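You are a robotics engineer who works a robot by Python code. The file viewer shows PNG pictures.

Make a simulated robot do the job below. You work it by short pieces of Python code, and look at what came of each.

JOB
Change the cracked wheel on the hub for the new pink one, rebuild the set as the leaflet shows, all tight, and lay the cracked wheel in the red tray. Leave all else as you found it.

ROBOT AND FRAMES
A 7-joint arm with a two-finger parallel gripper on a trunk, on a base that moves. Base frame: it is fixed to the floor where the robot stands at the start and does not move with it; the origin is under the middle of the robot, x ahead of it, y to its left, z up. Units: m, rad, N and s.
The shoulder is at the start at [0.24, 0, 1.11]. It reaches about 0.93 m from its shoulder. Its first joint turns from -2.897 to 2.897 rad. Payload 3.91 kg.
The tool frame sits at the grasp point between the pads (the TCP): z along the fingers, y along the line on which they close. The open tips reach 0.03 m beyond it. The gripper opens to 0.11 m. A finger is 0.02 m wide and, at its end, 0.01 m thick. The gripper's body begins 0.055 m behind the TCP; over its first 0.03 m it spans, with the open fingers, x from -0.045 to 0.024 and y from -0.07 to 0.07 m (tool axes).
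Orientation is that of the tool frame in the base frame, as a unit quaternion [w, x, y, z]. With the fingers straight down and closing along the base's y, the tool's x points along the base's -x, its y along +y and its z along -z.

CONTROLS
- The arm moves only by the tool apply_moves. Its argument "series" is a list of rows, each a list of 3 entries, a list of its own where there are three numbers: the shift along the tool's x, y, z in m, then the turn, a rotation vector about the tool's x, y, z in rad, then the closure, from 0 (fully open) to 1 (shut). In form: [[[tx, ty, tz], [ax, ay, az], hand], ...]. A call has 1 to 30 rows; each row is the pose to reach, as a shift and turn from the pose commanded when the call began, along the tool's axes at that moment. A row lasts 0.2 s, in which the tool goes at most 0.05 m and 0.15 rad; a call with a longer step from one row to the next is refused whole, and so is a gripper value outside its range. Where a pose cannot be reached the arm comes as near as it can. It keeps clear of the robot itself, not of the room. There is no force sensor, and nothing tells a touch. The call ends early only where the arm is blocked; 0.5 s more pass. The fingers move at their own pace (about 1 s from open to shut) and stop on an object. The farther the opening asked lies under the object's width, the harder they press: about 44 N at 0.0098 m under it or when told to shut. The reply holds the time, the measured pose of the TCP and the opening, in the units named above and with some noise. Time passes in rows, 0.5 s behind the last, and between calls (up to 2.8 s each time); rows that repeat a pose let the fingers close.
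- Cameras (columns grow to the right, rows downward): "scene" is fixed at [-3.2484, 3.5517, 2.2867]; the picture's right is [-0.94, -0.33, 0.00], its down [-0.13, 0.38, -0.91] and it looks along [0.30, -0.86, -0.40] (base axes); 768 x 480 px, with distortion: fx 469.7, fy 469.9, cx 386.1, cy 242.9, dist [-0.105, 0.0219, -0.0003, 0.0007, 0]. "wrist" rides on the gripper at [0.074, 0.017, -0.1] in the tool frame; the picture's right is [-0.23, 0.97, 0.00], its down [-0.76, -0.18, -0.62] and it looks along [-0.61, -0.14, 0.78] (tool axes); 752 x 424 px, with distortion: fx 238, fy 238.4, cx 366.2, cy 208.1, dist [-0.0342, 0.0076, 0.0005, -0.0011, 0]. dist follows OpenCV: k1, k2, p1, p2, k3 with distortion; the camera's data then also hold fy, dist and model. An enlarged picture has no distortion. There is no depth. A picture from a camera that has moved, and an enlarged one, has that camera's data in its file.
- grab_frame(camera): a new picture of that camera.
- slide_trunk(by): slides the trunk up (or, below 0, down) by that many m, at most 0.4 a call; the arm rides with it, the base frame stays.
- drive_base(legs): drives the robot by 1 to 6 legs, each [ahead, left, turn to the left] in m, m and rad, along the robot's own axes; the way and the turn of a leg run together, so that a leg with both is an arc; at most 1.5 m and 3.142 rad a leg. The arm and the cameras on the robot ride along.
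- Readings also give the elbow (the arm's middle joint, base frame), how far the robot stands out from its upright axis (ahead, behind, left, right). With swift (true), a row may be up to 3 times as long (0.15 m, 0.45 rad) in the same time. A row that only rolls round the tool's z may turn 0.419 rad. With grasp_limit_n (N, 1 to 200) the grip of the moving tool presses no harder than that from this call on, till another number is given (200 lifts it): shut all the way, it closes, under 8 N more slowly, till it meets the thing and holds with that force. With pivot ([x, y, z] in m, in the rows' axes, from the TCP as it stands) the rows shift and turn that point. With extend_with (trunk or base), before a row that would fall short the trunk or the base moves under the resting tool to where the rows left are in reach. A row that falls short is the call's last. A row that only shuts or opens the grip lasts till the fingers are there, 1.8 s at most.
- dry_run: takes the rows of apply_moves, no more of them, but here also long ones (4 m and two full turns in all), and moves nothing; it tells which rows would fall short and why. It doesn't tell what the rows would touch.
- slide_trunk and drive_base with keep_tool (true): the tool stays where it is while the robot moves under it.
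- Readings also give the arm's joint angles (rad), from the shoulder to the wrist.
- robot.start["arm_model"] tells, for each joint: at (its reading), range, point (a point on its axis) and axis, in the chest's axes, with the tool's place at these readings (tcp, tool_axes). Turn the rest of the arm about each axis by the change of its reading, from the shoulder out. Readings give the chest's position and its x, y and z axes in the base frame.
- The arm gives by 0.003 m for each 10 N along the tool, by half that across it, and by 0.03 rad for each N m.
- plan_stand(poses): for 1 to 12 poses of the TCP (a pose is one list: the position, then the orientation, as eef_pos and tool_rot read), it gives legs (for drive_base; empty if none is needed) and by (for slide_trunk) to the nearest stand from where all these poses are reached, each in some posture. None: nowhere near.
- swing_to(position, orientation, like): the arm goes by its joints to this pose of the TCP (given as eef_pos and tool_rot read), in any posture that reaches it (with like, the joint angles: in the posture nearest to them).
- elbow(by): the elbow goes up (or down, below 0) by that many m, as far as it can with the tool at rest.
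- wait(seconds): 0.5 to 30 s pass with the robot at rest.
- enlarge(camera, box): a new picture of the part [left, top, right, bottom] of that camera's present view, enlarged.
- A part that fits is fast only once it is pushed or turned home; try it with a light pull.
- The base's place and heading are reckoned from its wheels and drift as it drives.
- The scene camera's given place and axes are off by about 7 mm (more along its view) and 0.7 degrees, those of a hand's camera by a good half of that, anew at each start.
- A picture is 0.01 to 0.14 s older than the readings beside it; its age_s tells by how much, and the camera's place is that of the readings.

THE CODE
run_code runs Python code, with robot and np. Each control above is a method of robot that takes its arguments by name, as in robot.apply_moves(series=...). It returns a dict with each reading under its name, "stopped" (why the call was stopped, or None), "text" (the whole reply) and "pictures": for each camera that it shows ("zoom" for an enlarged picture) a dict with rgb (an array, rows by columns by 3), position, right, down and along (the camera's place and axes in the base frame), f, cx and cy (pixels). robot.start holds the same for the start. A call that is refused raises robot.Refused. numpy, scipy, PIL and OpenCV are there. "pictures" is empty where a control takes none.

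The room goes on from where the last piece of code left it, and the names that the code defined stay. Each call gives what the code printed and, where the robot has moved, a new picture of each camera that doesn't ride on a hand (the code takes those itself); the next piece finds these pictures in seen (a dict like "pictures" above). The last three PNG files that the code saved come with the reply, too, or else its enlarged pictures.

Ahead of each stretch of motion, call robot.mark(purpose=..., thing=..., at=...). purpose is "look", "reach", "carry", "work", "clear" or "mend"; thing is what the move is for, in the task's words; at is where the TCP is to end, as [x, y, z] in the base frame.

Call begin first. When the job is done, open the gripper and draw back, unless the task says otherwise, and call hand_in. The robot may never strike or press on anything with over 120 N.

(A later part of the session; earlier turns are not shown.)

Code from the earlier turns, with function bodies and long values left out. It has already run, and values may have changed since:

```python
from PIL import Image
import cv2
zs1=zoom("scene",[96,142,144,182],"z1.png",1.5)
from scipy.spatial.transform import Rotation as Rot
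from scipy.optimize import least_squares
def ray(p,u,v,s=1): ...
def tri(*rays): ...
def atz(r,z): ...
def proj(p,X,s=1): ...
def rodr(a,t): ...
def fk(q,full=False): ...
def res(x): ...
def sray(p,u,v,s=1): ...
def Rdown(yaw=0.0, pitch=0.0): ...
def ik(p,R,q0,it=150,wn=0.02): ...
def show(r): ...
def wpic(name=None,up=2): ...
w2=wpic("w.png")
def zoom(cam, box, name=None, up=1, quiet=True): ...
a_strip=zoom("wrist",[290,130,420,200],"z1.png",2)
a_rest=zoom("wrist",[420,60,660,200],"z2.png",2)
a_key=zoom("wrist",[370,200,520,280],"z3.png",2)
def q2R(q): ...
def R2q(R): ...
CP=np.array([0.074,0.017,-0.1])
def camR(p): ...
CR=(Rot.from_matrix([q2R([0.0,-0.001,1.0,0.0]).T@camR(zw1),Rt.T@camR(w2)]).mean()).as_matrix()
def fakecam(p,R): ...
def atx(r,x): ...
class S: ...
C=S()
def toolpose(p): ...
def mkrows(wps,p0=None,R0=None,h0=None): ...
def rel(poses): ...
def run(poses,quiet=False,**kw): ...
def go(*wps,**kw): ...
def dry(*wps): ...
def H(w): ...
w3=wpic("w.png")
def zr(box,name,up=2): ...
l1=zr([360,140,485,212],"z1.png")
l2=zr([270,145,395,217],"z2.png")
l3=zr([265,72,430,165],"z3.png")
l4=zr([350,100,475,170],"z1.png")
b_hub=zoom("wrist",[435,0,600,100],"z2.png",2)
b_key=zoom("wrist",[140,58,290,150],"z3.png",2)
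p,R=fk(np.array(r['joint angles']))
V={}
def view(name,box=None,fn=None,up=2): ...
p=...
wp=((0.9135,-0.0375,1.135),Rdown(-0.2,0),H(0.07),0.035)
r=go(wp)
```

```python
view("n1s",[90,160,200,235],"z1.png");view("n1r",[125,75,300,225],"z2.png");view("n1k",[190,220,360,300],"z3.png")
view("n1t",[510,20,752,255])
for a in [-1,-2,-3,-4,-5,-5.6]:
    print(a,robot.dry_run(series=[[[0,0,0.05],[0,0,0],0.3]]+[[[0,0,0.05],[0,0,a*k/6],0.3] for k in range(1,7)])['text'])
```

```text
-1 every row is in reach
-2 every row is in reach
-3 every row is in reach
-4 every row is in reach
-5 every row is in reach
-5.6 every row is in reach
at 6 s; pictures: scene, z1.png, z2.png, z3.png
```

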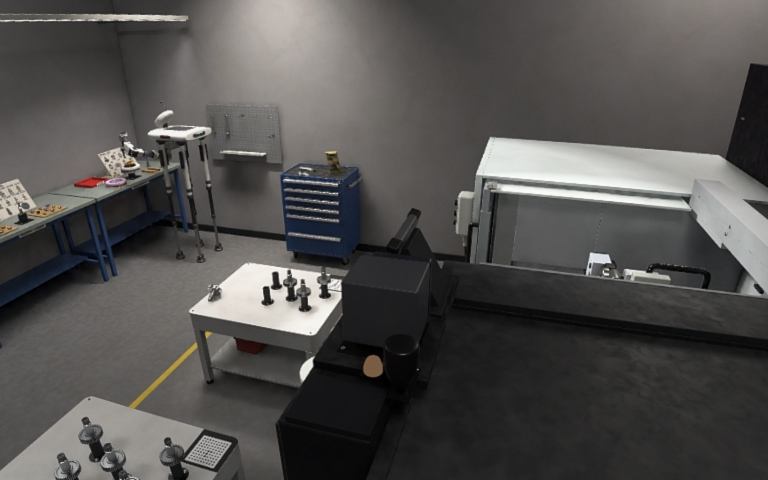

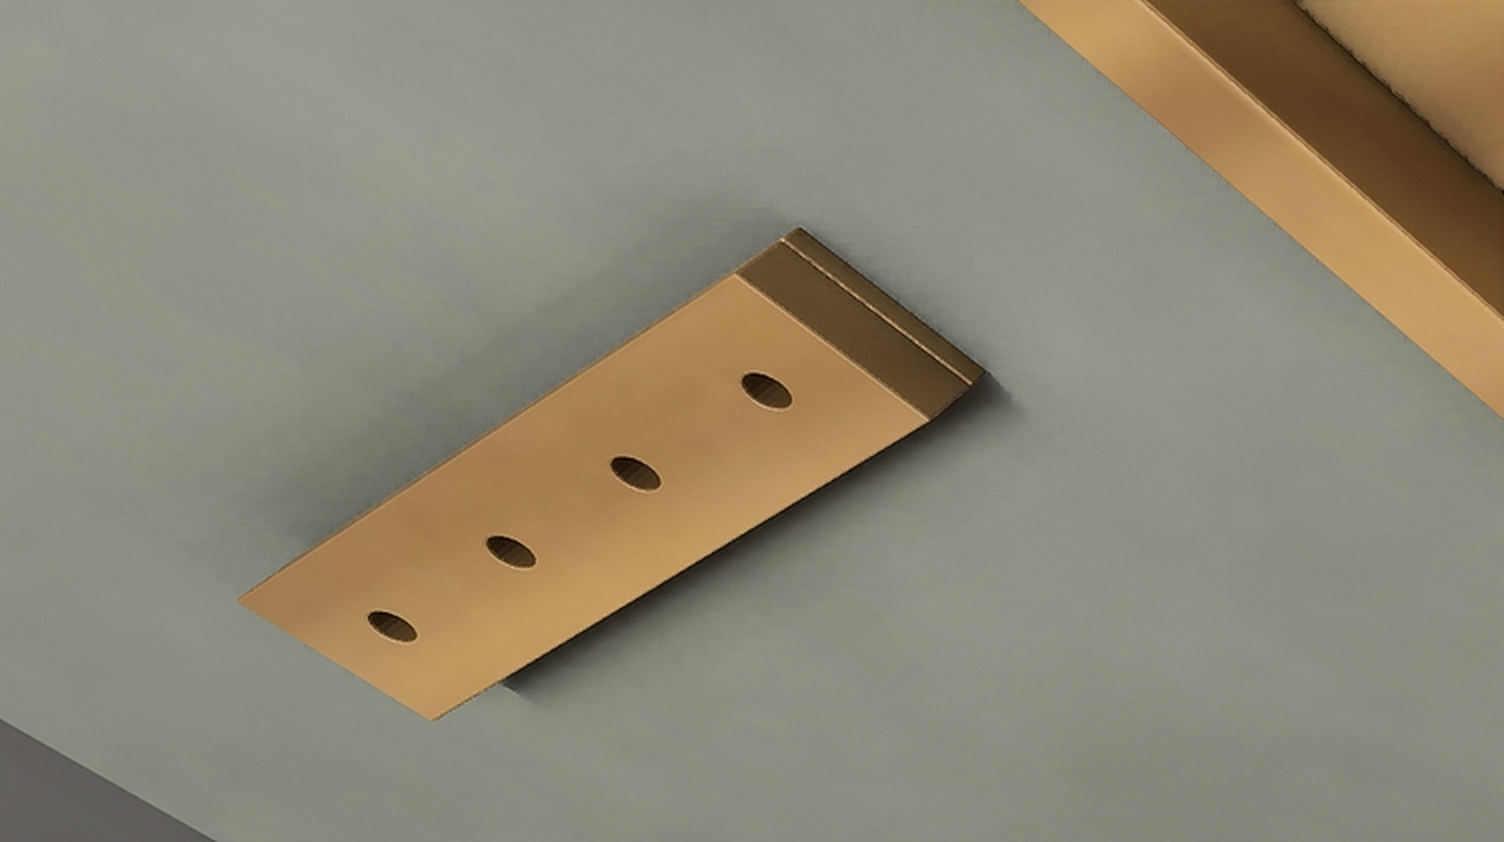

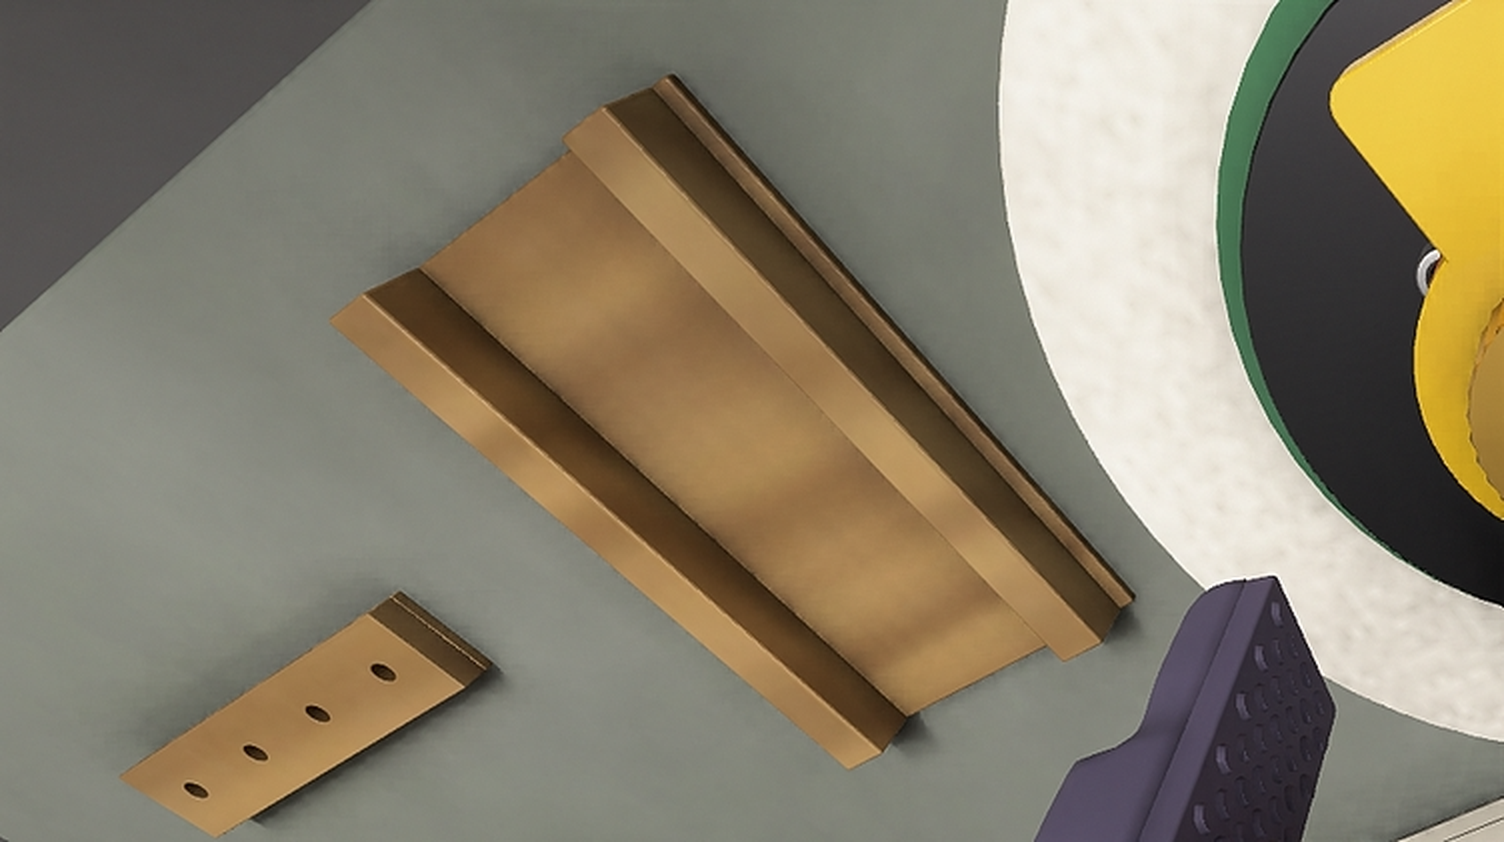

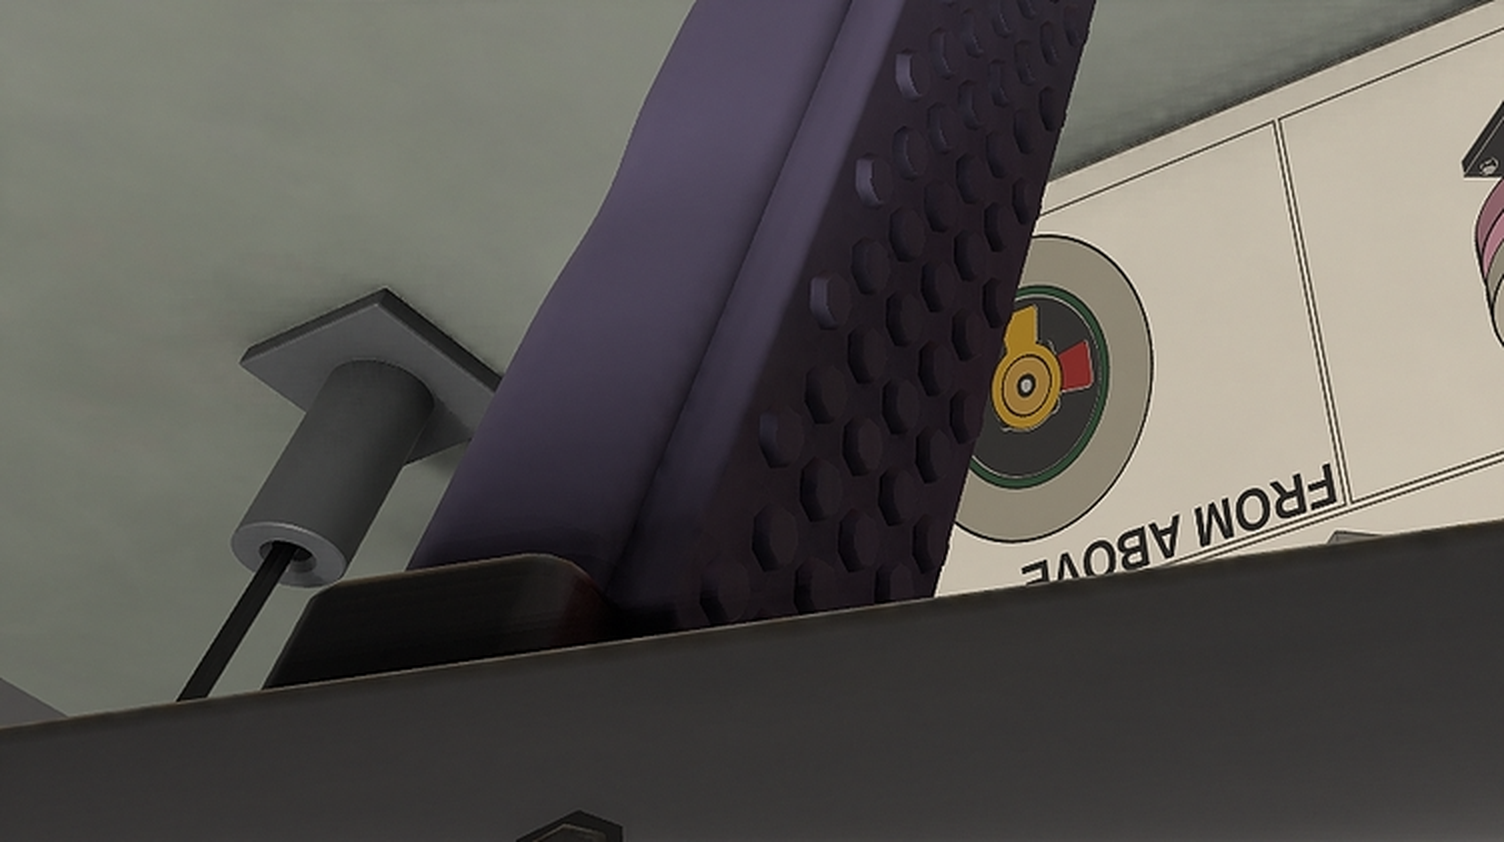

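```python
for p in (w2,a_strip,a_rest,a_key): p['q']=np.array([-0.304,1.958,1.065,2.002,0.99,1.822,1.267]);p['stop']=0;p['r']={'chest position':[0.4381,-0.195,1.1101]}
BASE=dict(xy=np.array([0.4402,-0.1949]),yaw=0.0035,z=1.111)
def fkpose(q,base=None,cz=None):
    b=base or BASE
    p,R=fk(q);Rz=Rot.from_euler('z',b['yaw']).as_matrix()
    return Rz@p+np.r_[b['xy'],b['z'] if cz is None else cz],Rz@R
for p in (w2,w3,V['n1']):
    a=fkpose(p['q']);b=toolpose(p);print(a[0],(b[0]-a[0])*1000,Rot.from_matrix(b[1]@a[1].T).as_rotvec())
def nxy(p,u,v,s=2):
    o,d=ray(p,u,v,s);c=camR(p).T@d;return c/np.linalg.norm(c)
OBS=[]
def ob(p,name,u,v,s=2,sig=0.0007): OBS.append((p['stop'],name,nxy(p,u,v,s),sig))
STOP={0:fkpose(w2['q']),1:fkpose(w3['q']),2:fkpose(V['n1']['q'])}
for n,a,b in zip(['h1','h2','h3','h4','s1','s2','s3','s4'],[(376,549),(594,492),(819,432),(1051,371),(229,492),(1143,246),(1190,432),(313,657)],[(392,627),(511,552),(636,474),(767,391),(238,601),(735,274),(929,420),(433,721)]):
    ob(a_strip,n,*a);ob(V['n1s'],n,*b)
for n,a,b in zip(['r1','r2','r3','r4','r5','r6'],[(650,109),(580,130),(233,235),(170,254),(262,786),(214,797)],[(603,107),(563,138),(364,296),(330,321),(881,752),(848,770)]):
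    ob(a_rest,n,*a,sig=0.0012);ob(V['n1r'],n,*b,sig=0.0012)
for n,a in dict(k1=(391,286),k2=(174,332),k3=(428,433),kt=(330,553),lc=(1225,472),lf=(812,372)).items(): ob(a_key,n,*a)
for n,a in dict(k1=(741,99),k2=(476,120),k3=(869,279),kt=(684,416),lf=(1266,265)).items(): ob(b_key,n,*a)
for n,a in dict(k1=(382,302),k2=(242,363),kt=(289,554),lc=(1026,385),ld=(1277,120)).items(): ob(V['n1k'],n,*a)
for n,a in dict(lc=(1059,562),ld=(747,775)).items(): ob(l3,n,1503-a[0],841-a[1])
for n,a,b in zip(['stud','y1','y2'],[(644,662),(652,425),(818,417)],[(684,690),(457,458),(672,336)]):
    ob(b_hub,n,*a,sig=0.001);ob(V['n1z'],n,*b,sig=0.001)
FING=[(nxy(V['n1r'],1275,577),+1,-0.035),(nxy(V['n1r'],1336,712),-1,-0.035),(nxy(V['n1z'],1113,708),1,0.035),(nxy(a_rest,257,525),1,0.0551),(nxy(a_rest,252,691),-1,0.0551)]
CAL=dict(p=CP.copy(),R=CR.copy());PTS={};DST={}
def BA(usef=True,sp=0.0004,sr=0.001,verbose=True):
    names=sorted({o[1] for o in OBS});stops=sorted({o[0] for o in OBS})
    ni={n:i for i,n in enumerate(names)};si={n:i for i,n in enumerate(stops)}
    X0=[]
    for n in names:
        rs=[(STOP[o[0]][0]+STOP[o[0]][1]@CAL['p'],STOP[o[0]][1]@CAL['R']@o[2]) for o in OBS if o[1]==n]
        X0.append(tri(*rs)[0])
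    oi=np.array([si[o[0]] for o in OBS]);on=np.array([ni[o[1]] for o in OBS]);od=np.array([o[2] for o in OBS]);osg=np.array([o[3] for o in OBS])
    SP=np.array([STOP[s][0] for s in stops]);SR=np.array([STOP[s][1] for s in stops]);ns=len(stops)
    def res(x):
        cp=CP+x[:3];cr=Rot.from_rotvec(x[3:6]).as_matrix()@CR
        ds=x[8:8+6*ns].reshape(-1,6);X=x[8+6*ns:].reshape(-1,3)
        Rs=Rot.from_rotvec(ds[:,3:]).as_matrix()@SR;Ps=SP+ds[:,:3]
        v=np.einsum('nji,nj->ni',Rs[oi],X[on]-Ps[oi])-cp;v=v@cr;v/=np.linalg.norm(v,axis=1)[:,None]
        out=[((v-od)/osg[:,None]).ravel(),x[:3]/0.004,x[3:6]/0.007,(ds[:,:3]/sp).ravel(),(ds[:,3:]/sr).ravel(),[x[6]/0.002,x[7]/0.002]]
        if usef:
            for d,sx,y in FING:
                v=cr.T@(np.array([sx*(0.01+x[6]),y,0.03+x[7]])-cp);v/=np.linalg.norm(v);out.append((v-d)/0.003)
        return np.concatenate(out)
    s=least_squares(res,np.r_[np.zeros(8+6*ns),np.ravel(X0)],x_scale=0.001,loss='soft_l1',f_scale=2)
    x=s.x;cov=np.linalg.inv(s.jac.T@s.jac)
    CAL['p']=CP+x[:3];CAL['R']=Rot.from_rotvec(x[3:6]).as_matrix()@CR
    for n,X in zip(names,x[8+6*ns:].reshape(-1,3)):PTS[n]=X
    for n,X in zip(stops,x[8:8+6*ns].reshape(-1,6)):DST[n]=X
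    if verbose:
        print("cost",s.cost,"cam",x[:8]*1000,"sd",np.sqrt(np.diag(cov))[:8]*1000)
        rr=np.linalg.norm(s.fun[:3*len(OBS)].reshape(-1,3),axis=1)
        print("worst",[(OBS[i][0],OBS[i][1],round(rr[i],1)) for i in np.argsort(-rr)[:5]])
        for n in stops:print(n,DST[n]*1000)
BA(False);print(PTS['stud'])
BA(True)
for n,X in PTS.items():print(n,X)
```

```text
[ 0.7873 -0.4623  1.1664] [-3.9925 -1.276   0.9754] [ 0.0003 -0.0023 -0.0056]
[ 0.821  -0.2383  1.2191] [-1.1477 -2.4651  0.95  ] [-0.0019  0.0017 -0.0057]
[ 0.9155 -0.0347  1.1342] [ 1.047  -2.4062  0.6116] [ 0.0006  0.0024 -0.0053]
cost 5.307925067487455 cam [ 1.1716 -1.6322  4.188   3.5373 -4.1644 -8.8064 -0.     -0.    ] sd [1.3865 3.4143 2.0221 1.9069 4.5329 2.0162 2.     2.    ]
worst [(1, 'stud', np.float64(1.3)), (1, 'y2', np.float64(1.2)), (2, 'stud', np.float64(0.7)), (2, 'y2', np.float64(0.6)), (0, 'k1', np.float64(0.6))]
0 [-0.0728  0.0684 -0.0128  0.401   0.1308 -0.102 ]
1 [ 0.0714 -0.1197  0.0685 -0.0494  0.0341 -0.2154]
2 [ 0.0013  0.0503 -0.0556 -0.3451 -0.2192  0.4123]
[ 0.9156 -0.0372  1.0633]
cost 8.015533809380496 cam [-0.0566  0.467   5.5691  3.5992 -4.2551 -7.5677 -0.5227 -1.8507] sd [0.6192 0.3575 0.9169 1.8571 3.9993 1.6256 0.2557 1.1435]
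worst [(1, 'stud', np.float64(1.2)), (1, 'y2', np.float64(0.9)), (1, 'lc', np.float64(0.8)), (0, 'lc', np.float64(0.7)), (0, 'k1', np.float64(0.6))]
0 [-0.0763  0.1751  0.0638  0.6553 -0.0341  0.1337]
1 [ 0.0848 -0.3248 -0.0662 -0.2388  0.4314 -0.6737]
2 [-0.0084  0.1316  0.0024 -0.4347 -0.4393  0.5835]
h1 [ 0.9127 -0.5716  0.8926]
h2 [ 0.9104 -0.5355  0.8926]
h3 [ 0.9079 -0.4994  0.8926]
h4 [ 0.9054 -0.4633  0.8926]
k1 [ 1.0806 -0.4315  0.8829]
k2 [ 1.0833 -0.4806  0.8839]
k3 [ 1.1289 -0.4282  0.8837]
kt [ 1.1054 -0.4543  0.9344]
lc [ 1.1338 -0.2665  0.9234]
ld [ 1.1094 -0.1921  0.891 ]
lf [ 1.1212 -0.3426  0.8897]
r1 [ 0.8163 -0.2483  0.9024]
r2 [ 0.8173 -0.2631  0.902 ]
r3 [ 0.8229 -0.3418  0.9027]
r4 [ 0.8239 -0.3566  0.9023]
r5 [ 0.9913 -0.3306  0.9024]
r6 [ 0.9923 -0.3456  0.9028]
s1 [ 0.8983 -0.5903  0.8924]
s2 [ 0.8886 -0.4467  0.8926]
s3 [ 0.92   -0.4447  0.8926]
s4 [ 0.9298 -0.5882  0.8924]
stud [ 0.9167 -0.0352  1.0631]
y1 [ 0.8914 -0.0491  1.0471]
y2 [ 0.8896 -0.0245  1.0473]
at 6 s; pictures: none, as the robot has not moved
```

```python
BASE['yaw']=-0.002
STOP={0:fkpose(w2['q']),1:fkpose(w3['q']),2:fkpose(V['n1']['q'])}
BA(True,verbose=False)
def cal(p):
    """calibrated copy of a view"""
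    if p['stop'] not in STOP: STOP[p['stop']]=fkpose(p['q'],p.get('base'))
    P,R=STOP[p['stop']]
    if p['stop'] in DST:
        d=DST[p['stop']];P=P+d[:3];R=Rot.from_rotvec(d[3:]).as_matrix()@R
    Rc=R@CAL['R'];c=dict(p);c.update(position=P+R@CAL['p'],right=Rc[:,0],down=Rc[:,1],along=Rc[:,2]);return c
def cray(p,u,v,s=2): return ray(cal(p),u,v,s)
def ortho(p,c,z,half=0.06,N=900,fn=None,grid=0.01,circles=(),marks=()):
    # up = +x, left = +y
    cp=cal(p);t=np.linspace(half,-half,N);X,Y=np.meshgrid(c[0]+t,c[1]+t,indexing='ij')
    uv=proj(cp,np.stack([X.ravel(),Y.ravel(),np.full(N*N,z)],1)).astype(np.float32).reshape(N,N,2)
    im=cv2.remap(np.ascontiguousarray(p['rgb']),uv[...,0],uv[...,1],cv2.INTER_CUBIC);raw=im.copy()
    k=(N-1)/(2*half);f=lambda x,y:(int(round(((c[1]+half-y)*k)*16)),int(round(((c[0]+half-x)*k)*16)))
    if grid:
        for g in np.arange(np.ceil((c[0]-half)/grid),np.floor((c[0]+half)/grid)+1)*grid:
            for h in np.arange(np.ceil((c[1]-half)/grid),np.floor((c[1]+half)/grid)+1)*grid: cv2.circle(im,f(g,h),20,(0,255,255),-1,cv2.LINE_AA,4)
            cv2.putText(im,"%.3f"%g,(2,f(g,0)[1]//16),0,0.4,(0,255,255))
        for h in np.arange(np.ceil((c[1]-half)/grid),np.floor((c[1]+half)/grid)+1)*grid: cv2.putText(im,"%.3f"%h,(f(0,h)[0]//16-20,12),0,0.4,(0,255,255))
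    for x,y,r in circles: cv2.circle(im,f(x,y),int(r*k*16),(255,0,255),1,cv2.LINE_AA,4)
    if fn: Image.fromarray(im).save(fn)
    return im
def fitc(P):
    P=np.array(P)[:,:2];A=np.c_[2*P,np.ones(len(P))];s=np.linalg.lstsq(A,(P**2).sum(1),rcond=None)[0]
    r=np.sqrt(s[2]+s[0]**2+s[1]**2);return s[:2],r,np.abs(np.linalg.norm(P-s[:2],axis=1)-r).max()
def resync(idx,verbose=True):
    # fit world transform D from my commanded poses to FK poses
    L=[C.log[i] for i in idx];F=[fkpose(np.array(l[4]['joint angles'])) for l in L]
    Rm=Rot.from_matrix([f[1]@l[1].T for f,l in zip(F,L)]).mean().as_matrix()
    t=np.mean([f[0]-Rm@l[0] for f,l in zip(F,L)],0)
    if verbose:
        print("rot",Rot.from_matrix(Rm).as_rotvec(),"shift here",(Rm@C.p+t-C.p)*1000)
        for f,l in zip(F,L):print((f[0]-Rm@l[0]-t)*1000,Rot.from_matrix(f[1]@(Rm@l[1]).T).as_rotvec()*1000)
    return Rm,t
def applyD(Rm,t):
    C.p=Rm@C.p+t;C.R=Rm@C.R
    C.log=[(Rm@l[0]+t,Rm@l[1])+tuple(l[2:]) for l in C.log]
applyD(*resync([0,1]))
for n in ['stud','y1','y2','h1','h4','kt','r1']:print(n,PTS[n])
print(fitc([atz(cray(V['n1z'],u,v),1.0625) for u,v in [(493,670),(685,484),(876,665),(570,808),(800,815),(560,528),(810,530)]]))
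print(fitc([atz(cray(V['n1z'],u,v),1.0472) for u,v in [(416,590),(955,590),(750,348),(470,745),(900,755)]]))
ortho(V['n1z'],PTS['stud'],1.0472,0.07,fn="z1.png");
```

```text
rot [-0.0022  0.0012 -0.004 ] shift here [ 2.1376 -0.3836 -1.1228]
[-0.7129 -0.5947 -0.3718] [ 2.295  -1.6126 -0.4424]
[0.7129 0.5947 0.3718] [-2.295   1.6126  0.4424]
stud [ 0.9176 -0.0378  1.0631]
y1 [ 0.8922 -0.0516  1.0471]
y2 [ 0.8906 -0.027   1.0473]
h1 [ 0.9107 -0.5742  0.8926]
h4 [ 0.904  -0.4659  0.8926]
kt [ 1.104  -0.4579  0.9344]
r1 [ 0.816  -0.2504  0.9024]
(array([ 0.9169, -0.0373]), np.float64(0.01919015887358168), np.float64(0.00030786332782144557))
(array([ 0.9174, -0.0376]), np.float64(0.028529192419334343), np.float64(0.00027207491287171634))
at 6 s; pictures: z1.png
```

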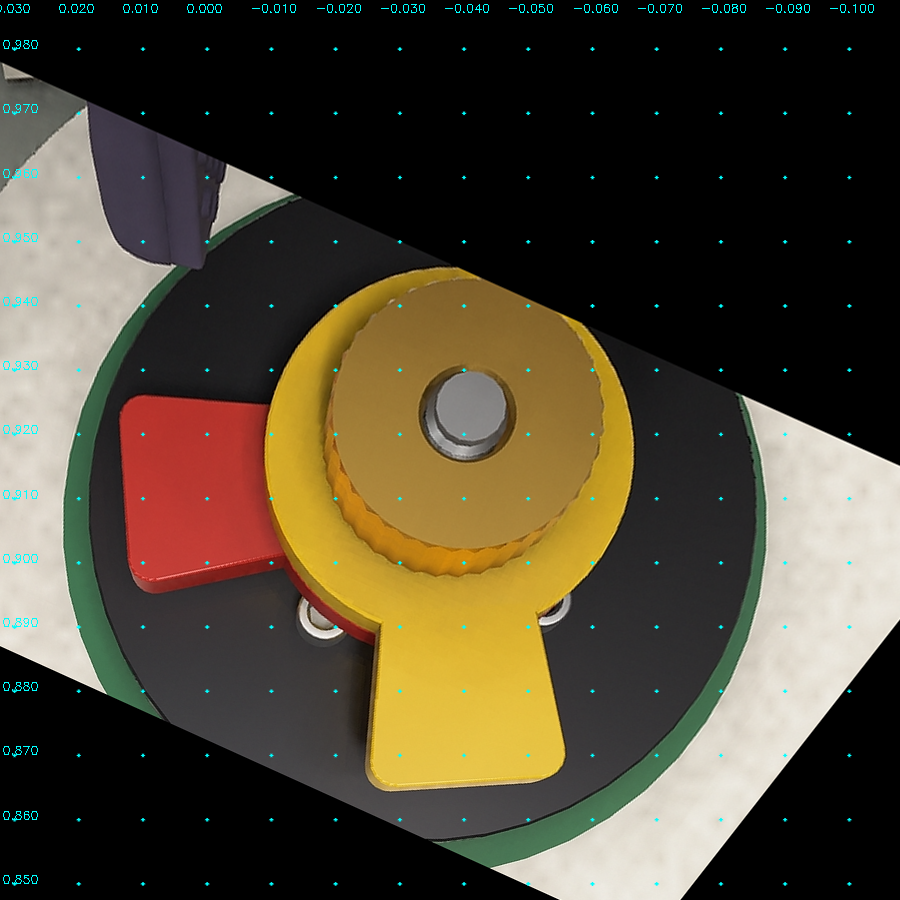

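```python
HUB=np.array([0.9174,-0.0376])
def at(xy,z): return np.r_[xy[0],xy[1],z]
def fkp():
    return fkpose(C.q)
def rep():
    p,R=fkp();print("FK",p,"err mm",((p-C.p)*1000).round(2),"rot mrad",(Rot.from_matrix(R@C.R.T).as_rotvec()*1000).round(1),"w",C.r['gripper_width'],"q",C.q,C.r['chest position'])
robot.mark(purpose="reach",thing="brass nut",at=[0.9174,-0.0376,1.0795])
go((at(HUB,1.095),Rdown(-0.35),H(0.052),0.025),(at(HUB,1.0795),None,None,0.01));rep()
view("n2z",[270,110,480,260],"z1.png");
ps=zoom("scene",[112,140,160,180],"z2.png",1.5)
```

```text
t 7.4 cmd [ 0.9174 -0.0376  1.0795] dp mm [ 0.1 -1.3 -0.6] dr [ 0.004 -0.003 -0.002] w 0.0517 q [-1.428, 1.766, 1.211, 2.009, 1.237, 1.805, 2.834] cz 1.1084
FK [ 0.9189 -0.0383  1.0824] err mm [ 1.45 -0.68  2.87] rot mrad [ 3.9 -0.8  0.1] w 0.0517 q [-1.428  1.766  1.211  2.009  1.237  1.805  2.834] [0.4394, -0.1943, 1.1084]
at 7 s; pictures: scene, z1.png, z2.png
```

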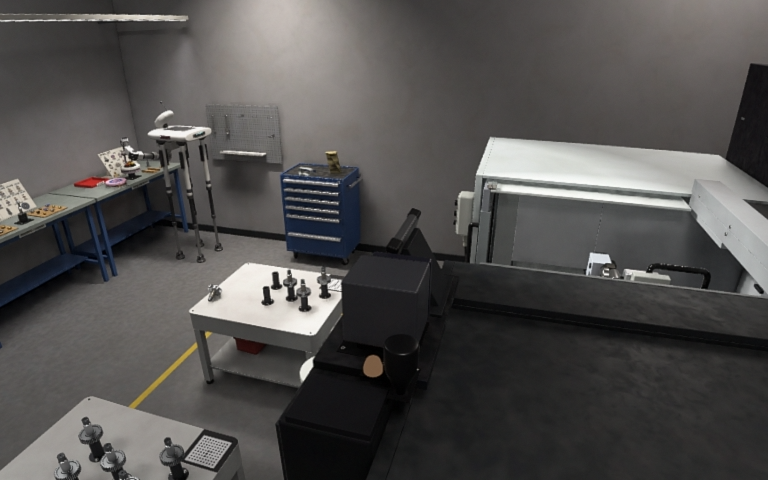

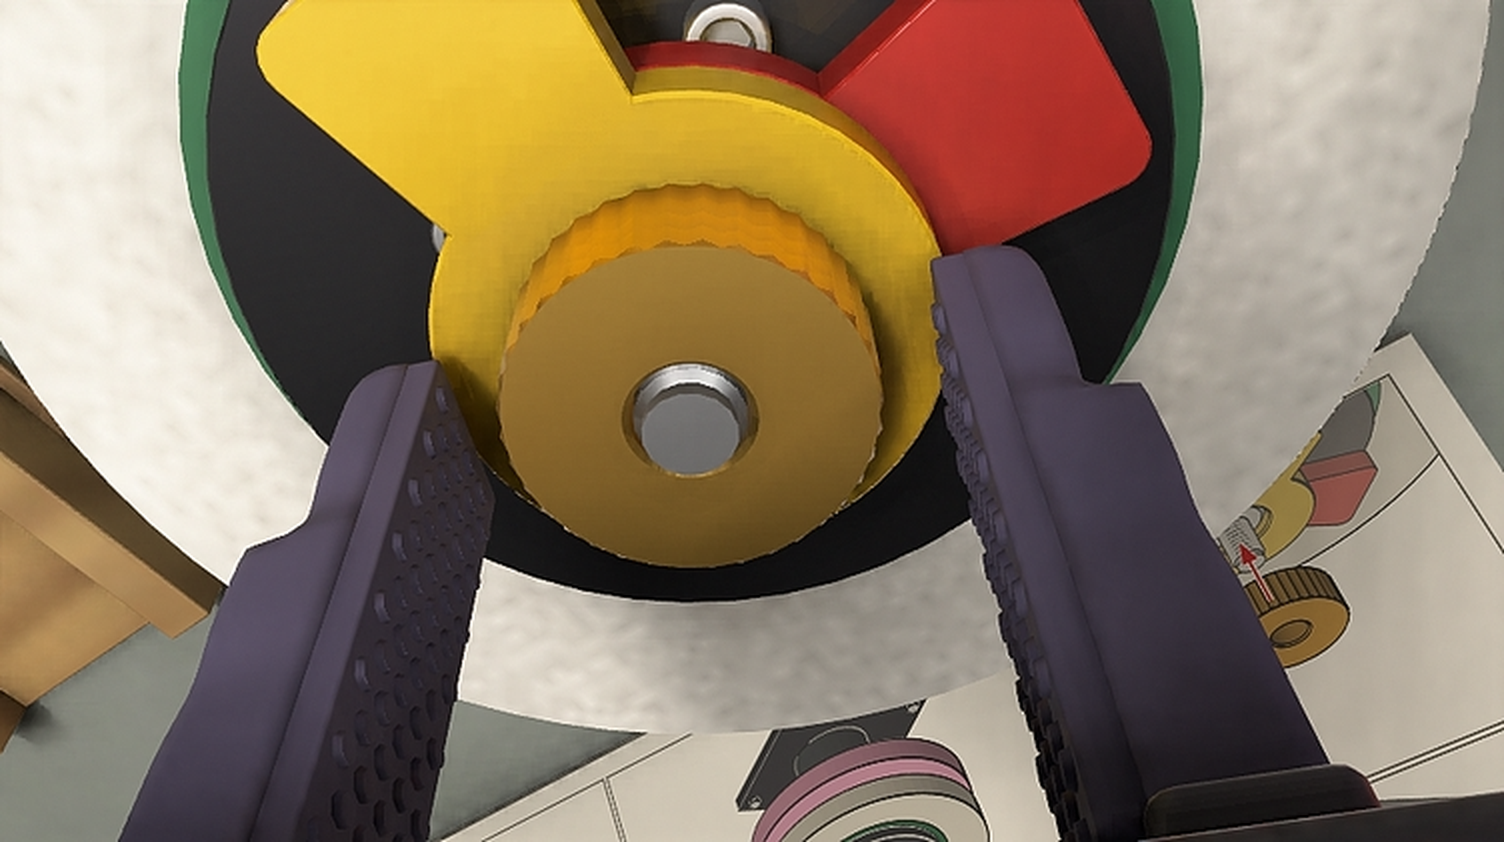

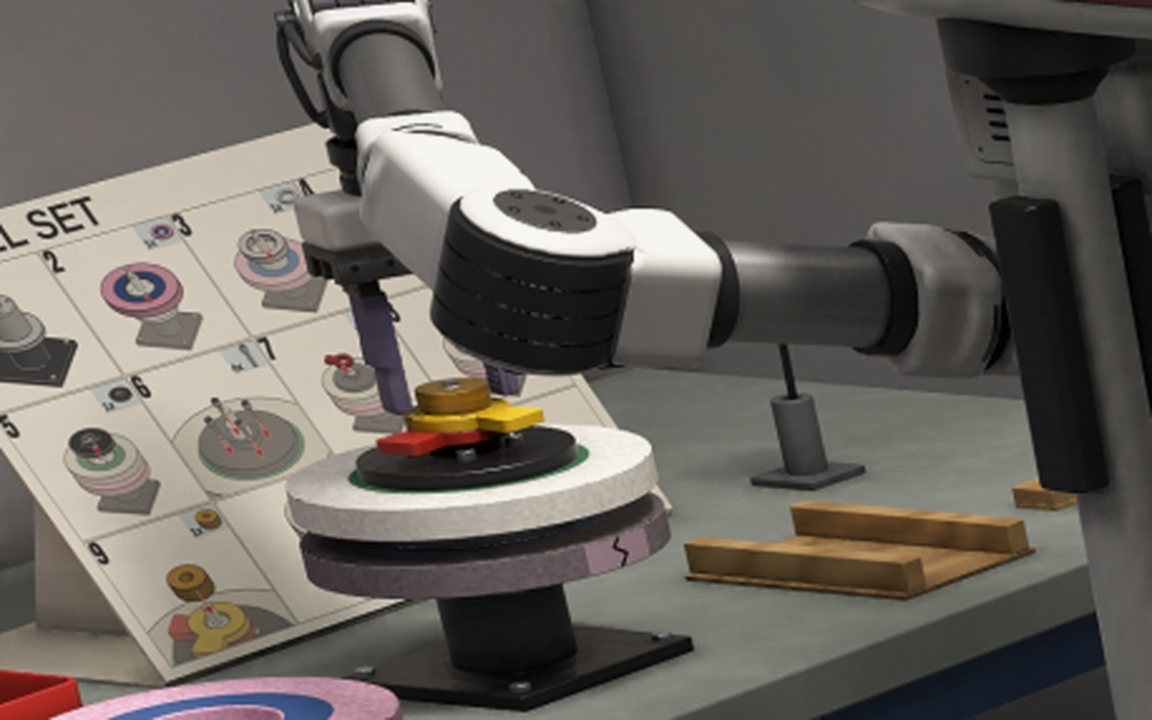

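```python
print(C.r['trunk travel left (down, up)'],C.r['chest axes'])
def czof(r): return r['chest position'][2]
def fkp(): return fkpose(C.q,cz=czof(C.r))
def cal(p):
    if p['stop'] not in STOP: STOP[p['stop']]=fkpose(p['q'],p.get('base'),czof(p['r']))
    P,R=STOP[p['stop']]
    if p['stop'] in DST:
        d=DST[p['stop']];P=P+d[:3];R=Rot.from_rotvec(d[3:]).as_matrix()@R
    Rc=R@CAL['R'];c=dict(p);c.update(position=P+R@CAL['p'],right=Rc[:,0],down=Rc[:,1],along=Rc[:,2]);c['tool']=(P,R);return c
def resync(idx,verbose=True):
    L=[C.log[i] for i in idx];F=[fkpose(np.array(l[4]['joint angles']),cz=czof(l[4])) for l in L]
    Rm=Rot.from_matrix([f[1]@l[1].T for f,l in zip(F,L)]).mean().as_matrix()
    t=np.mean([f[0]-Rm@l[0] for f,l in zip(F,L)],0)
    if verbose:
        print("rot",Rot.from_matrix(Rm).as_rotvec(),"shift here",(Rm@C.p+t-C.p)*1000)
        for f,l in zip(F,L):print((f[0]-Rm@l[0]-t)*1000,Rot.from_matrix(f[1]@(Rm@l[1]).T).as_rotvec()*1000)
    return Rm,t
rep()
p=V['n2z'];cal(p)
print(atz(cray(p,690,432),1.0631),atz(cray(p,447,236),1.0472),atz(cray(p,633,97),1.0472))
ob(p,'stud',690,432,sig=0.0015);ob(p,'y1',447,236,sig=0.0015);ob(p,'y2',633,97,sig=0.0015)
FING+= [(nxy(p,438,361),1,-0.0259),(nxy(p,493,490),-1,-0.0259),(nxy(p,932,260),1,0.0259)]
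BA();print(PTS['stud'],PTS['y1'],PTS['y2'])
P,R=cal(p)['tool'];print("stud in tool",R.T@(PTS['stud']-P))
```

```text
[-0.625, 0.057] [[1.0, -0.0035, 0.0], [0.0035, 1.0, 0.0], [0.0, 0.0, 1.0]]
FK [ 0.9189 -0.0383  1.0798] err mm [ 1.45 -0.68  0.27] rot mrad [ 3.9 -0.8  0.1] w 0.0517 q [-1.428  1.766  1.211  2.009  1.237  1.805  2.834] [0.4394, -0.1943, 1.1084]
[ 0.9168 -0.0378  1.0631] [ 0.8916 -0.0515  1.0472] [ 0.8902 -0.0271  1.0472]
cost 11.726524156710678 cam [-0.4529  0.5202  5.4523  4.0987 -3.6959 -7.8127 -0.7358 -2.1642] sd [0.5745 0.3267 0.915  1.8182 3.7244 1.607  0.2145 1.1344]
worst [(1, 'stud', np.float64(1.1)), (2, 'stud', np.float64(1.0)), (1, 'lc', np.float64(0.9)), (0, 'lc', np.float64(0.7)), (1, 'y2', np.float64(0.7))]
0 [-0.0936  0.1535  0.1105  0.64   -0.1201  0.1089]
1 [ 0.0974 -0.3043 -0.1652 -0.1436  0.6026 -0.6214]
2 [-0.206   0.0678 -0.0828 -0.5477 -0.4085  0.5821]
3 [ 0.2019  0.0662  0.1367  0.0064 -0.0132  0.0019]
[ 0.9176 -0.0379  1.0632] [ 0.8922 -0.0517  1.0472] [ 0.8906 -0.0271  1.0475]
stud in tool [ 0.0015 -0.0003  0.0167]
at 7 s; pictures: none, as the robot has not moved
```

```python
C.p=C.p+np.array([0.0012,-0.0005,0.0])
HUB=np.array([0.9174,-0.0378])
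robot.mark(purpose="work",thing="brass nut",at=[0.9174,-0.0378,1.0795])
go((at(HUB,1.0795),None,H(0.044),0.01),(None,None,1.0,0.01));rep()
view("n3z",[270,110,480,260],"z1.png");
def rollrows(a,dz=0,first=0.15,step=0.4,p0=None,R0=None,h=None):
    p0=C.p if p0 is None else p0;R0=C.R if R0 is None else R0;h=C.h if h is None else h
    s=np.sign(a);A=[min(first,abs(a))];n=int(np.ceil((abs(a)-A[0])/step-1e-9))
    if n>0:A+=list(np.linspace(A[0],abs(a),n+1)[1:])
    return [(p0+np.array([0,0,dz*x/abs(a)]),R0@Rot.from_rotvec([0,0,s*x]).as_matrix(),h) for x in A]
def rel(poses):
    out=[];prev=np.zeros(3)
    for p,R,h in poses:
        rv=Rot.from_matrix(C.R.T@R).as_rotvec();a=np.linalg.norm(rv)
        if a>1e-6:
            alt=rv*(1-2*np.pi/a)
            if np.linalg.norm(alt-prev)<np.linalg.norm(rv-prev): rv=alt
        prev=rv
        out.append([[float(x) for x in C.R.T@(p-C.p)],[float(x) for x in rv],float(np.clip(h,0,1))])
    return out
try:
    run(rollrows(-2.8,0.0008))
except robot.Refused as e: print("refused",e)
rep()
view("n4z",[270,110,480,260],"z2.png");
```

```text
t 8.4 cmd [ 0.9174 -0.0378  1.0795] dp mm [-0.7 -0.5 -0.9] dr [ 0.003 -0.005  0.   ] w 0.0391 q [-1.433, 1.765, 1.21, 2.016, 1.239, 1.801, 2.833] cz 1.1084
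FK [ 0.9177 -0.0383  1.0792] err mm [ 0.32 -0.49 -0.35] rot mrad [ 4.5 -5.1 -0.1] w 0.0391 q [-1.433  1.765  1.21   2.016  1.239  1.801  2.833] [0.4397, -0.1942, 1.1084]
t 10.5 cmd [ 0.9174 -0.0378  1.0803] dp mm [-1.1  0.2 -0.3] dr [0.001 0.008 0.004] w 0.0391 q [-1.489, 1.93, 1.309, 2.011, 1.131, 1.648, 0.098] cz 1.1105
FK [ 0.9162 -0.0368  1.0805] err mm [-1.18  1.04  0.18] rot mrad [1.2 8.6 6.1] w 0.0391 q [-1.489  1.93   1.309  2.011  1.131  1.648  0.098] [0.4388, -0.1957, 1.1105]
at 10 s; pictures: scene, z1.png, z2.png
```

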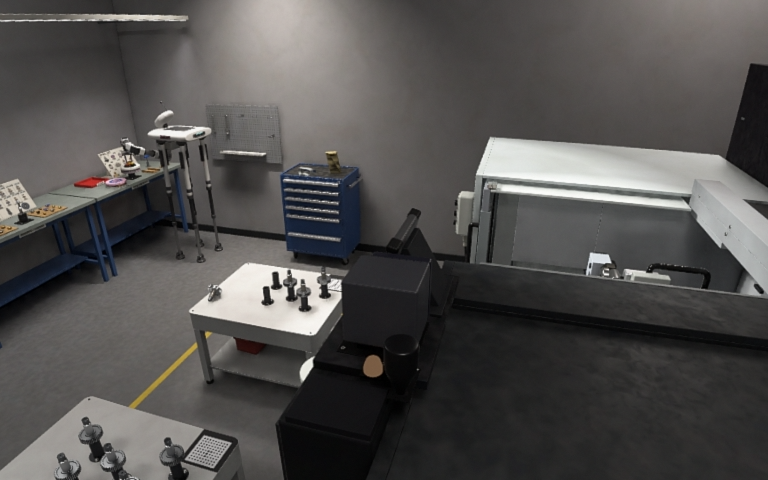

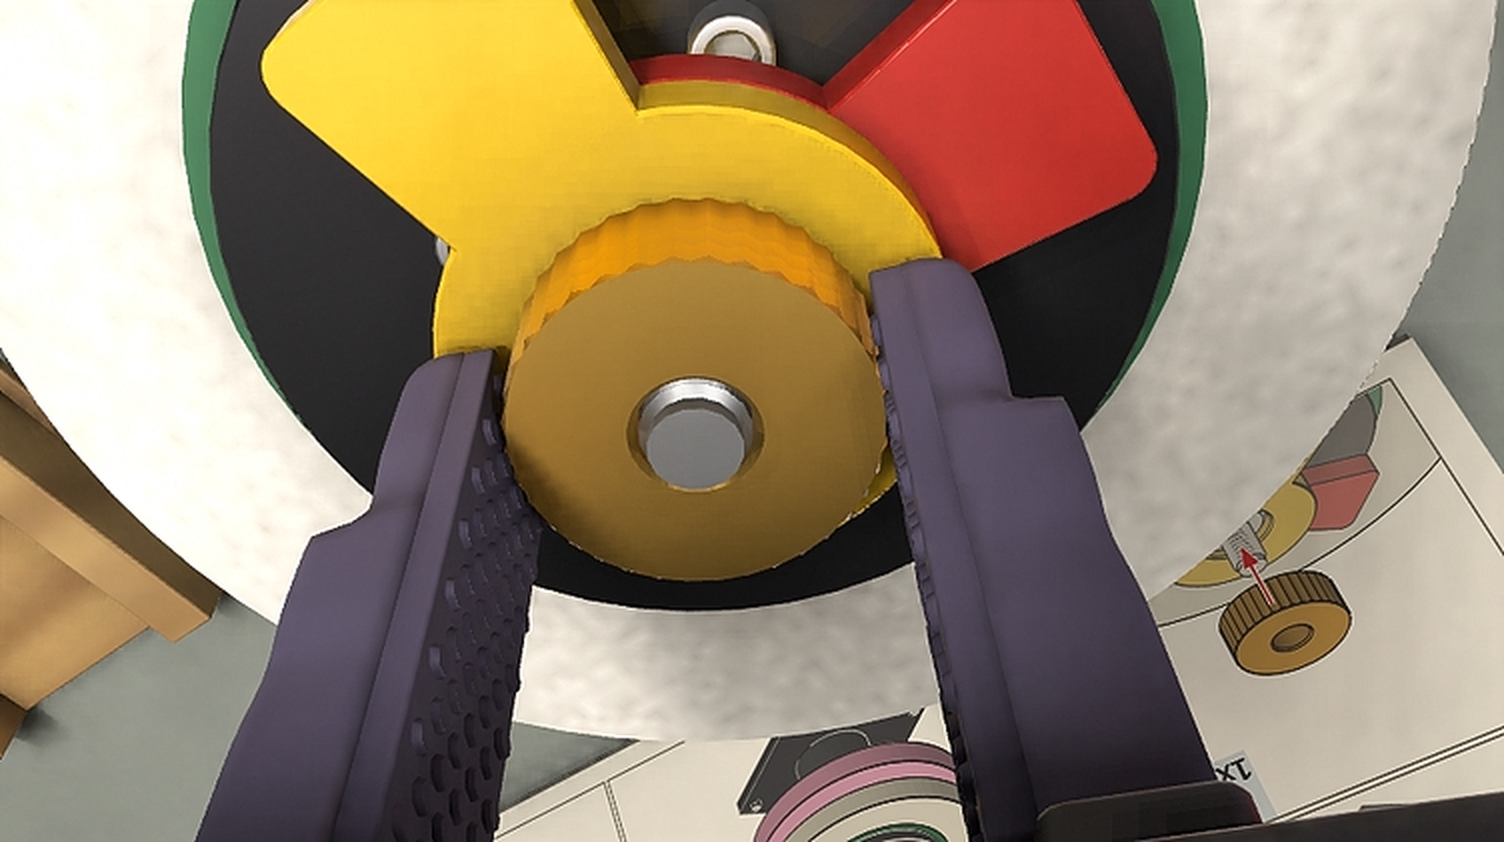

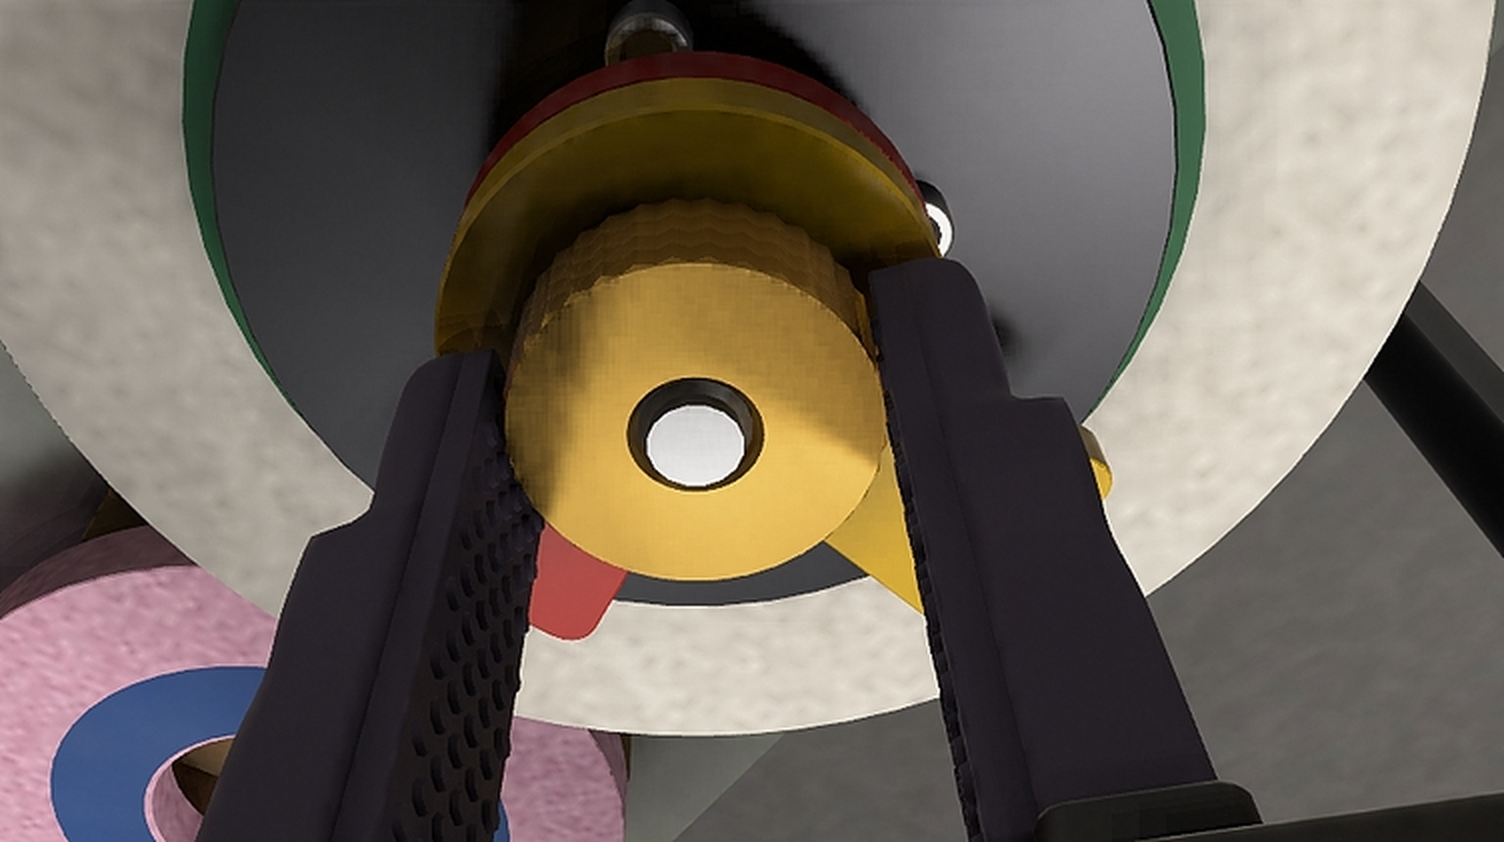

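```python
view("n4",None)
run(rollrows(-2.85,0.0008,first=0.3));rep()
view("n5z",[270,110,480,260],"z1.png");view("n5",None,"w.png");
```

```text
t 12.5 cmd [ 0.9174 -0.0378  1.0811] dp mm [-0.5 -2.4 -0.6] dr [-0.    -0.004 -0.002] w 0.0391 q [-1.496, 1.951, 1.314, 2.014, 1.121, 1.621, -2.738] cz 1.1101
FK [ 0.9174 -0.0383  1.0819] err mm [ 0.02 -0.46  0.75] rot mrad [ 0.1 -4.4 -2.4] w 0.0391 q [-1.496  1.951  1.314  2.014  1.121  1.621 -2.738] [0.4395, -0.1965, 1.1101]
at 13 s; pictures: scene, z1.png, w.png
```

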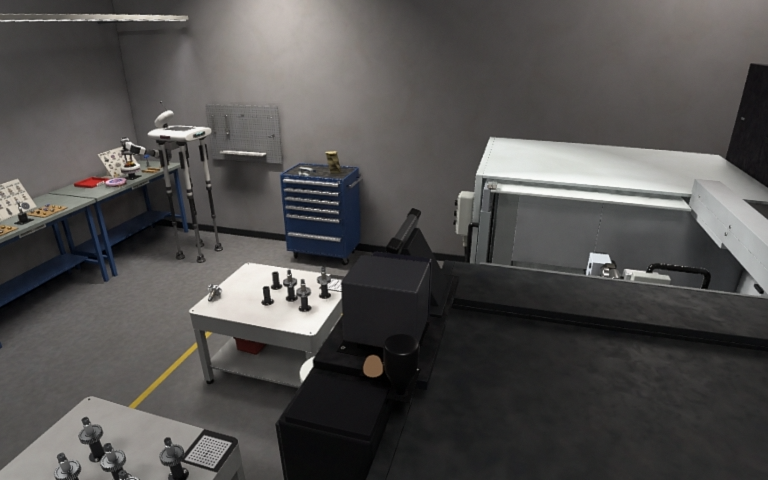

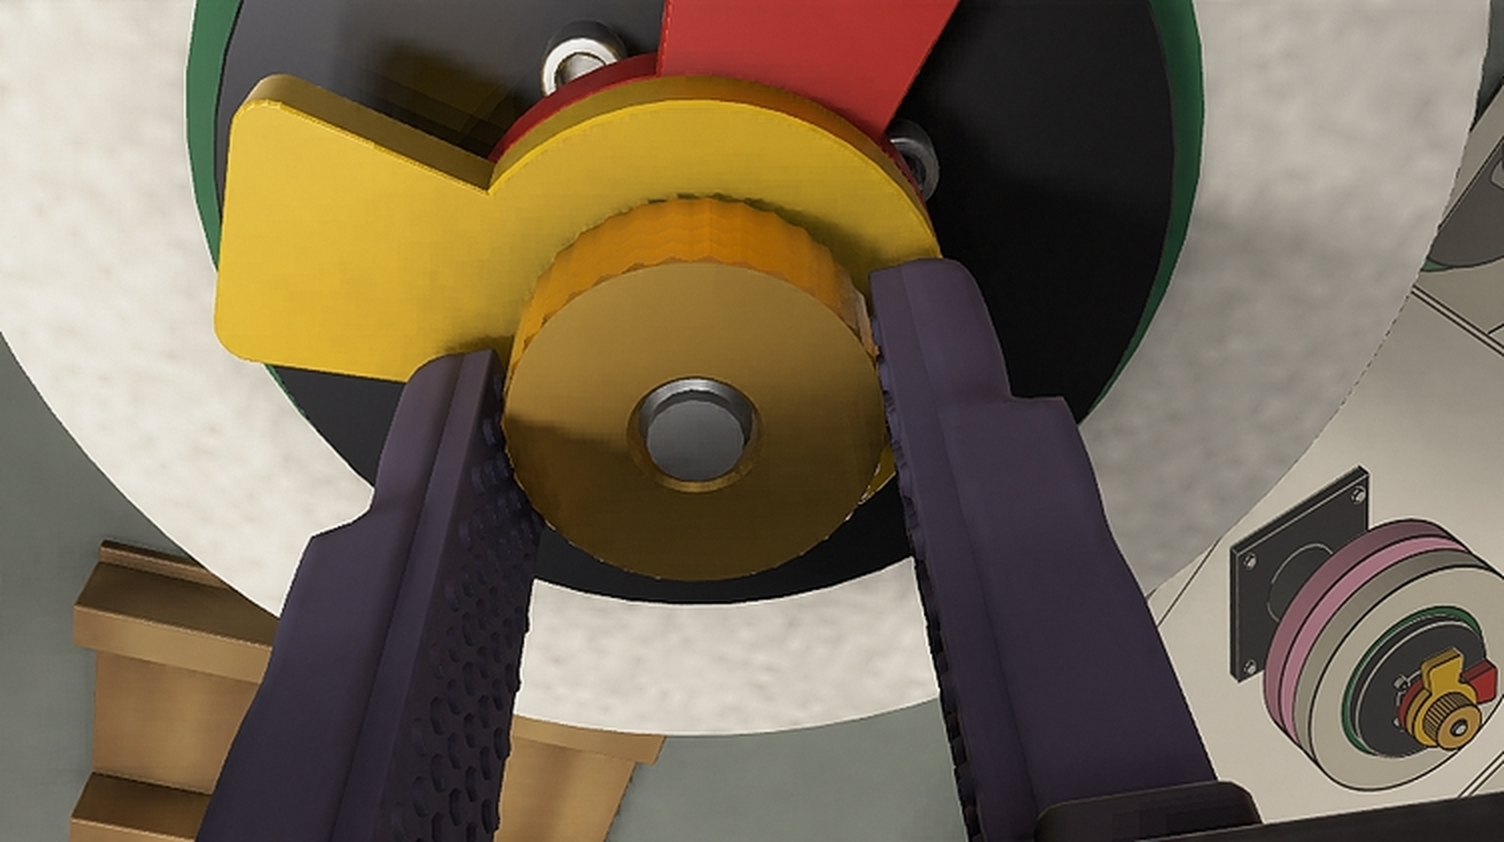

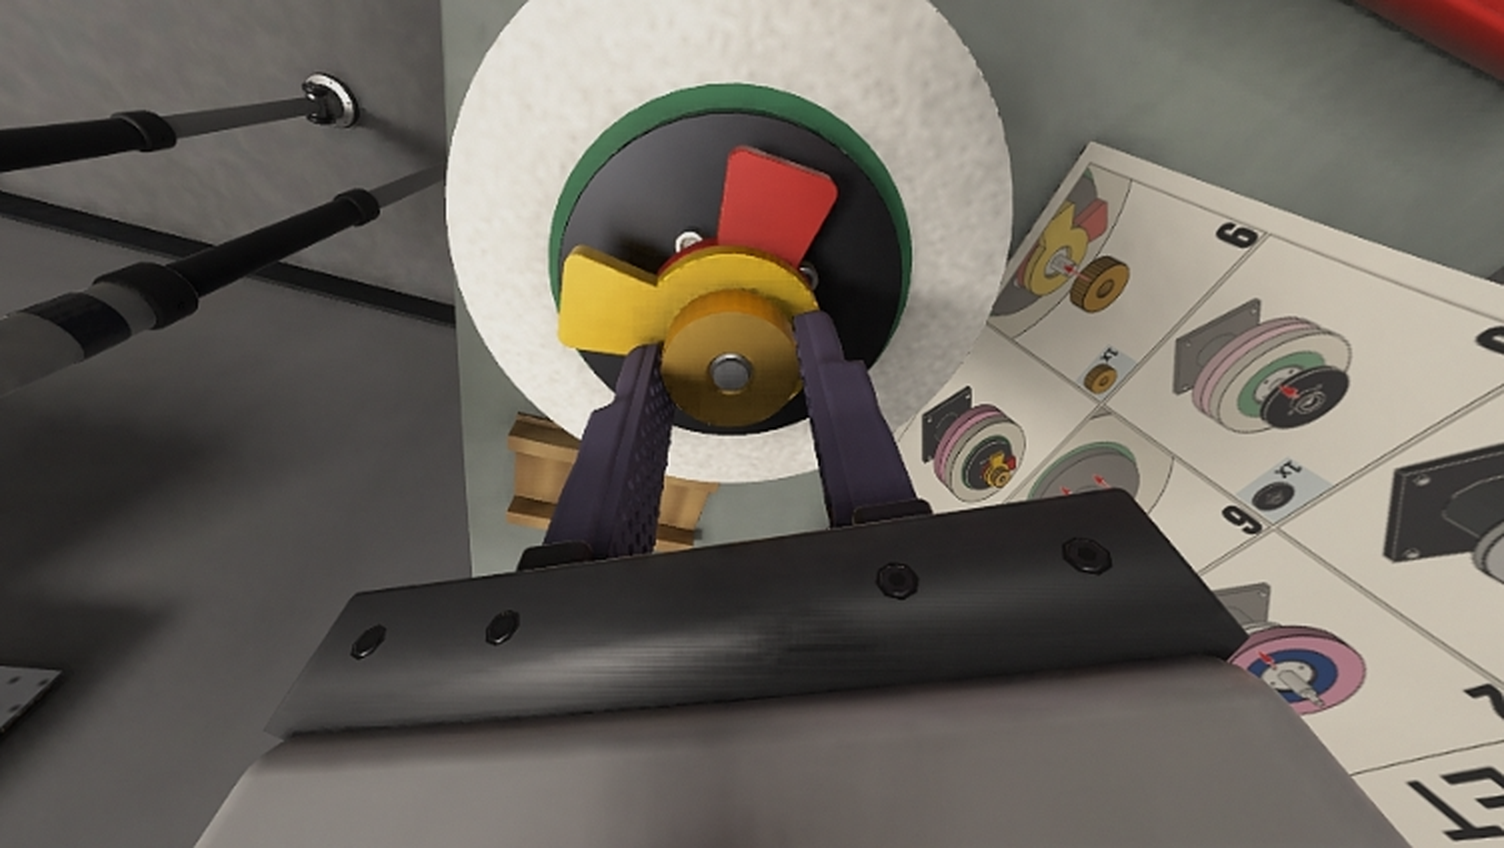

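```python
PITCH=0.00175
NUT=S();NUT.turned=5.65;NUT.z0=1.0795
def nut_stroke(a=5.65,pull=0.002):
    z=NUT.z0+NUT.turned/2/np.pi*PITCH
    ps=[(C.p.copy(),C.R.copy(),H(0.05))]
    ps+=rollrows(a,z-C.p[2],first=0.404,step=0.404,h=H(0.05))
    ps+=[(ps[-1][0],ps[-1][1],1.0)]
    ps+=rollrows(-a,a/2/np.pi*PITCH+pull,first=0.404,step=0.404,p0=ps[-1][0],R0=ps[-1][1],h=1.0)
    run(ps);NUT.turned+=a;rep()
def crop(p,box,up=2):
    return np.array(Image.fromarray(p['rgb']).resize((752*2,421*2),Image.LANCZOS))[box[1]:box[3],box[0]:box[2]]
nut_stroke();view("n6z",[270,110,480,260],"z1.png");
```

```text
t 20.2 cmd [ 0.9174 -0.0378  1.0846] dp mm [ 0.4 -1.4 -2. ] dr [-0.002 -0.004  0.   ] w 0.0392 q [-1.503, 1.963, 1.319, 2.012, 1.11, 1.611, -2.735] cz 1.1108
FK [ 0.9168 -0.0371  1.0834] err mm [-0.57  0.7  -1.25] rot mrad [-2.8 -3.7  4.8] w 0.0392 q [-1.503  1.963  1.319  2.012  1.11   1.611 -2.735] [0.4409, -0.1963, 1.1108]
at 20 s; pictures: scene, z1.png
```

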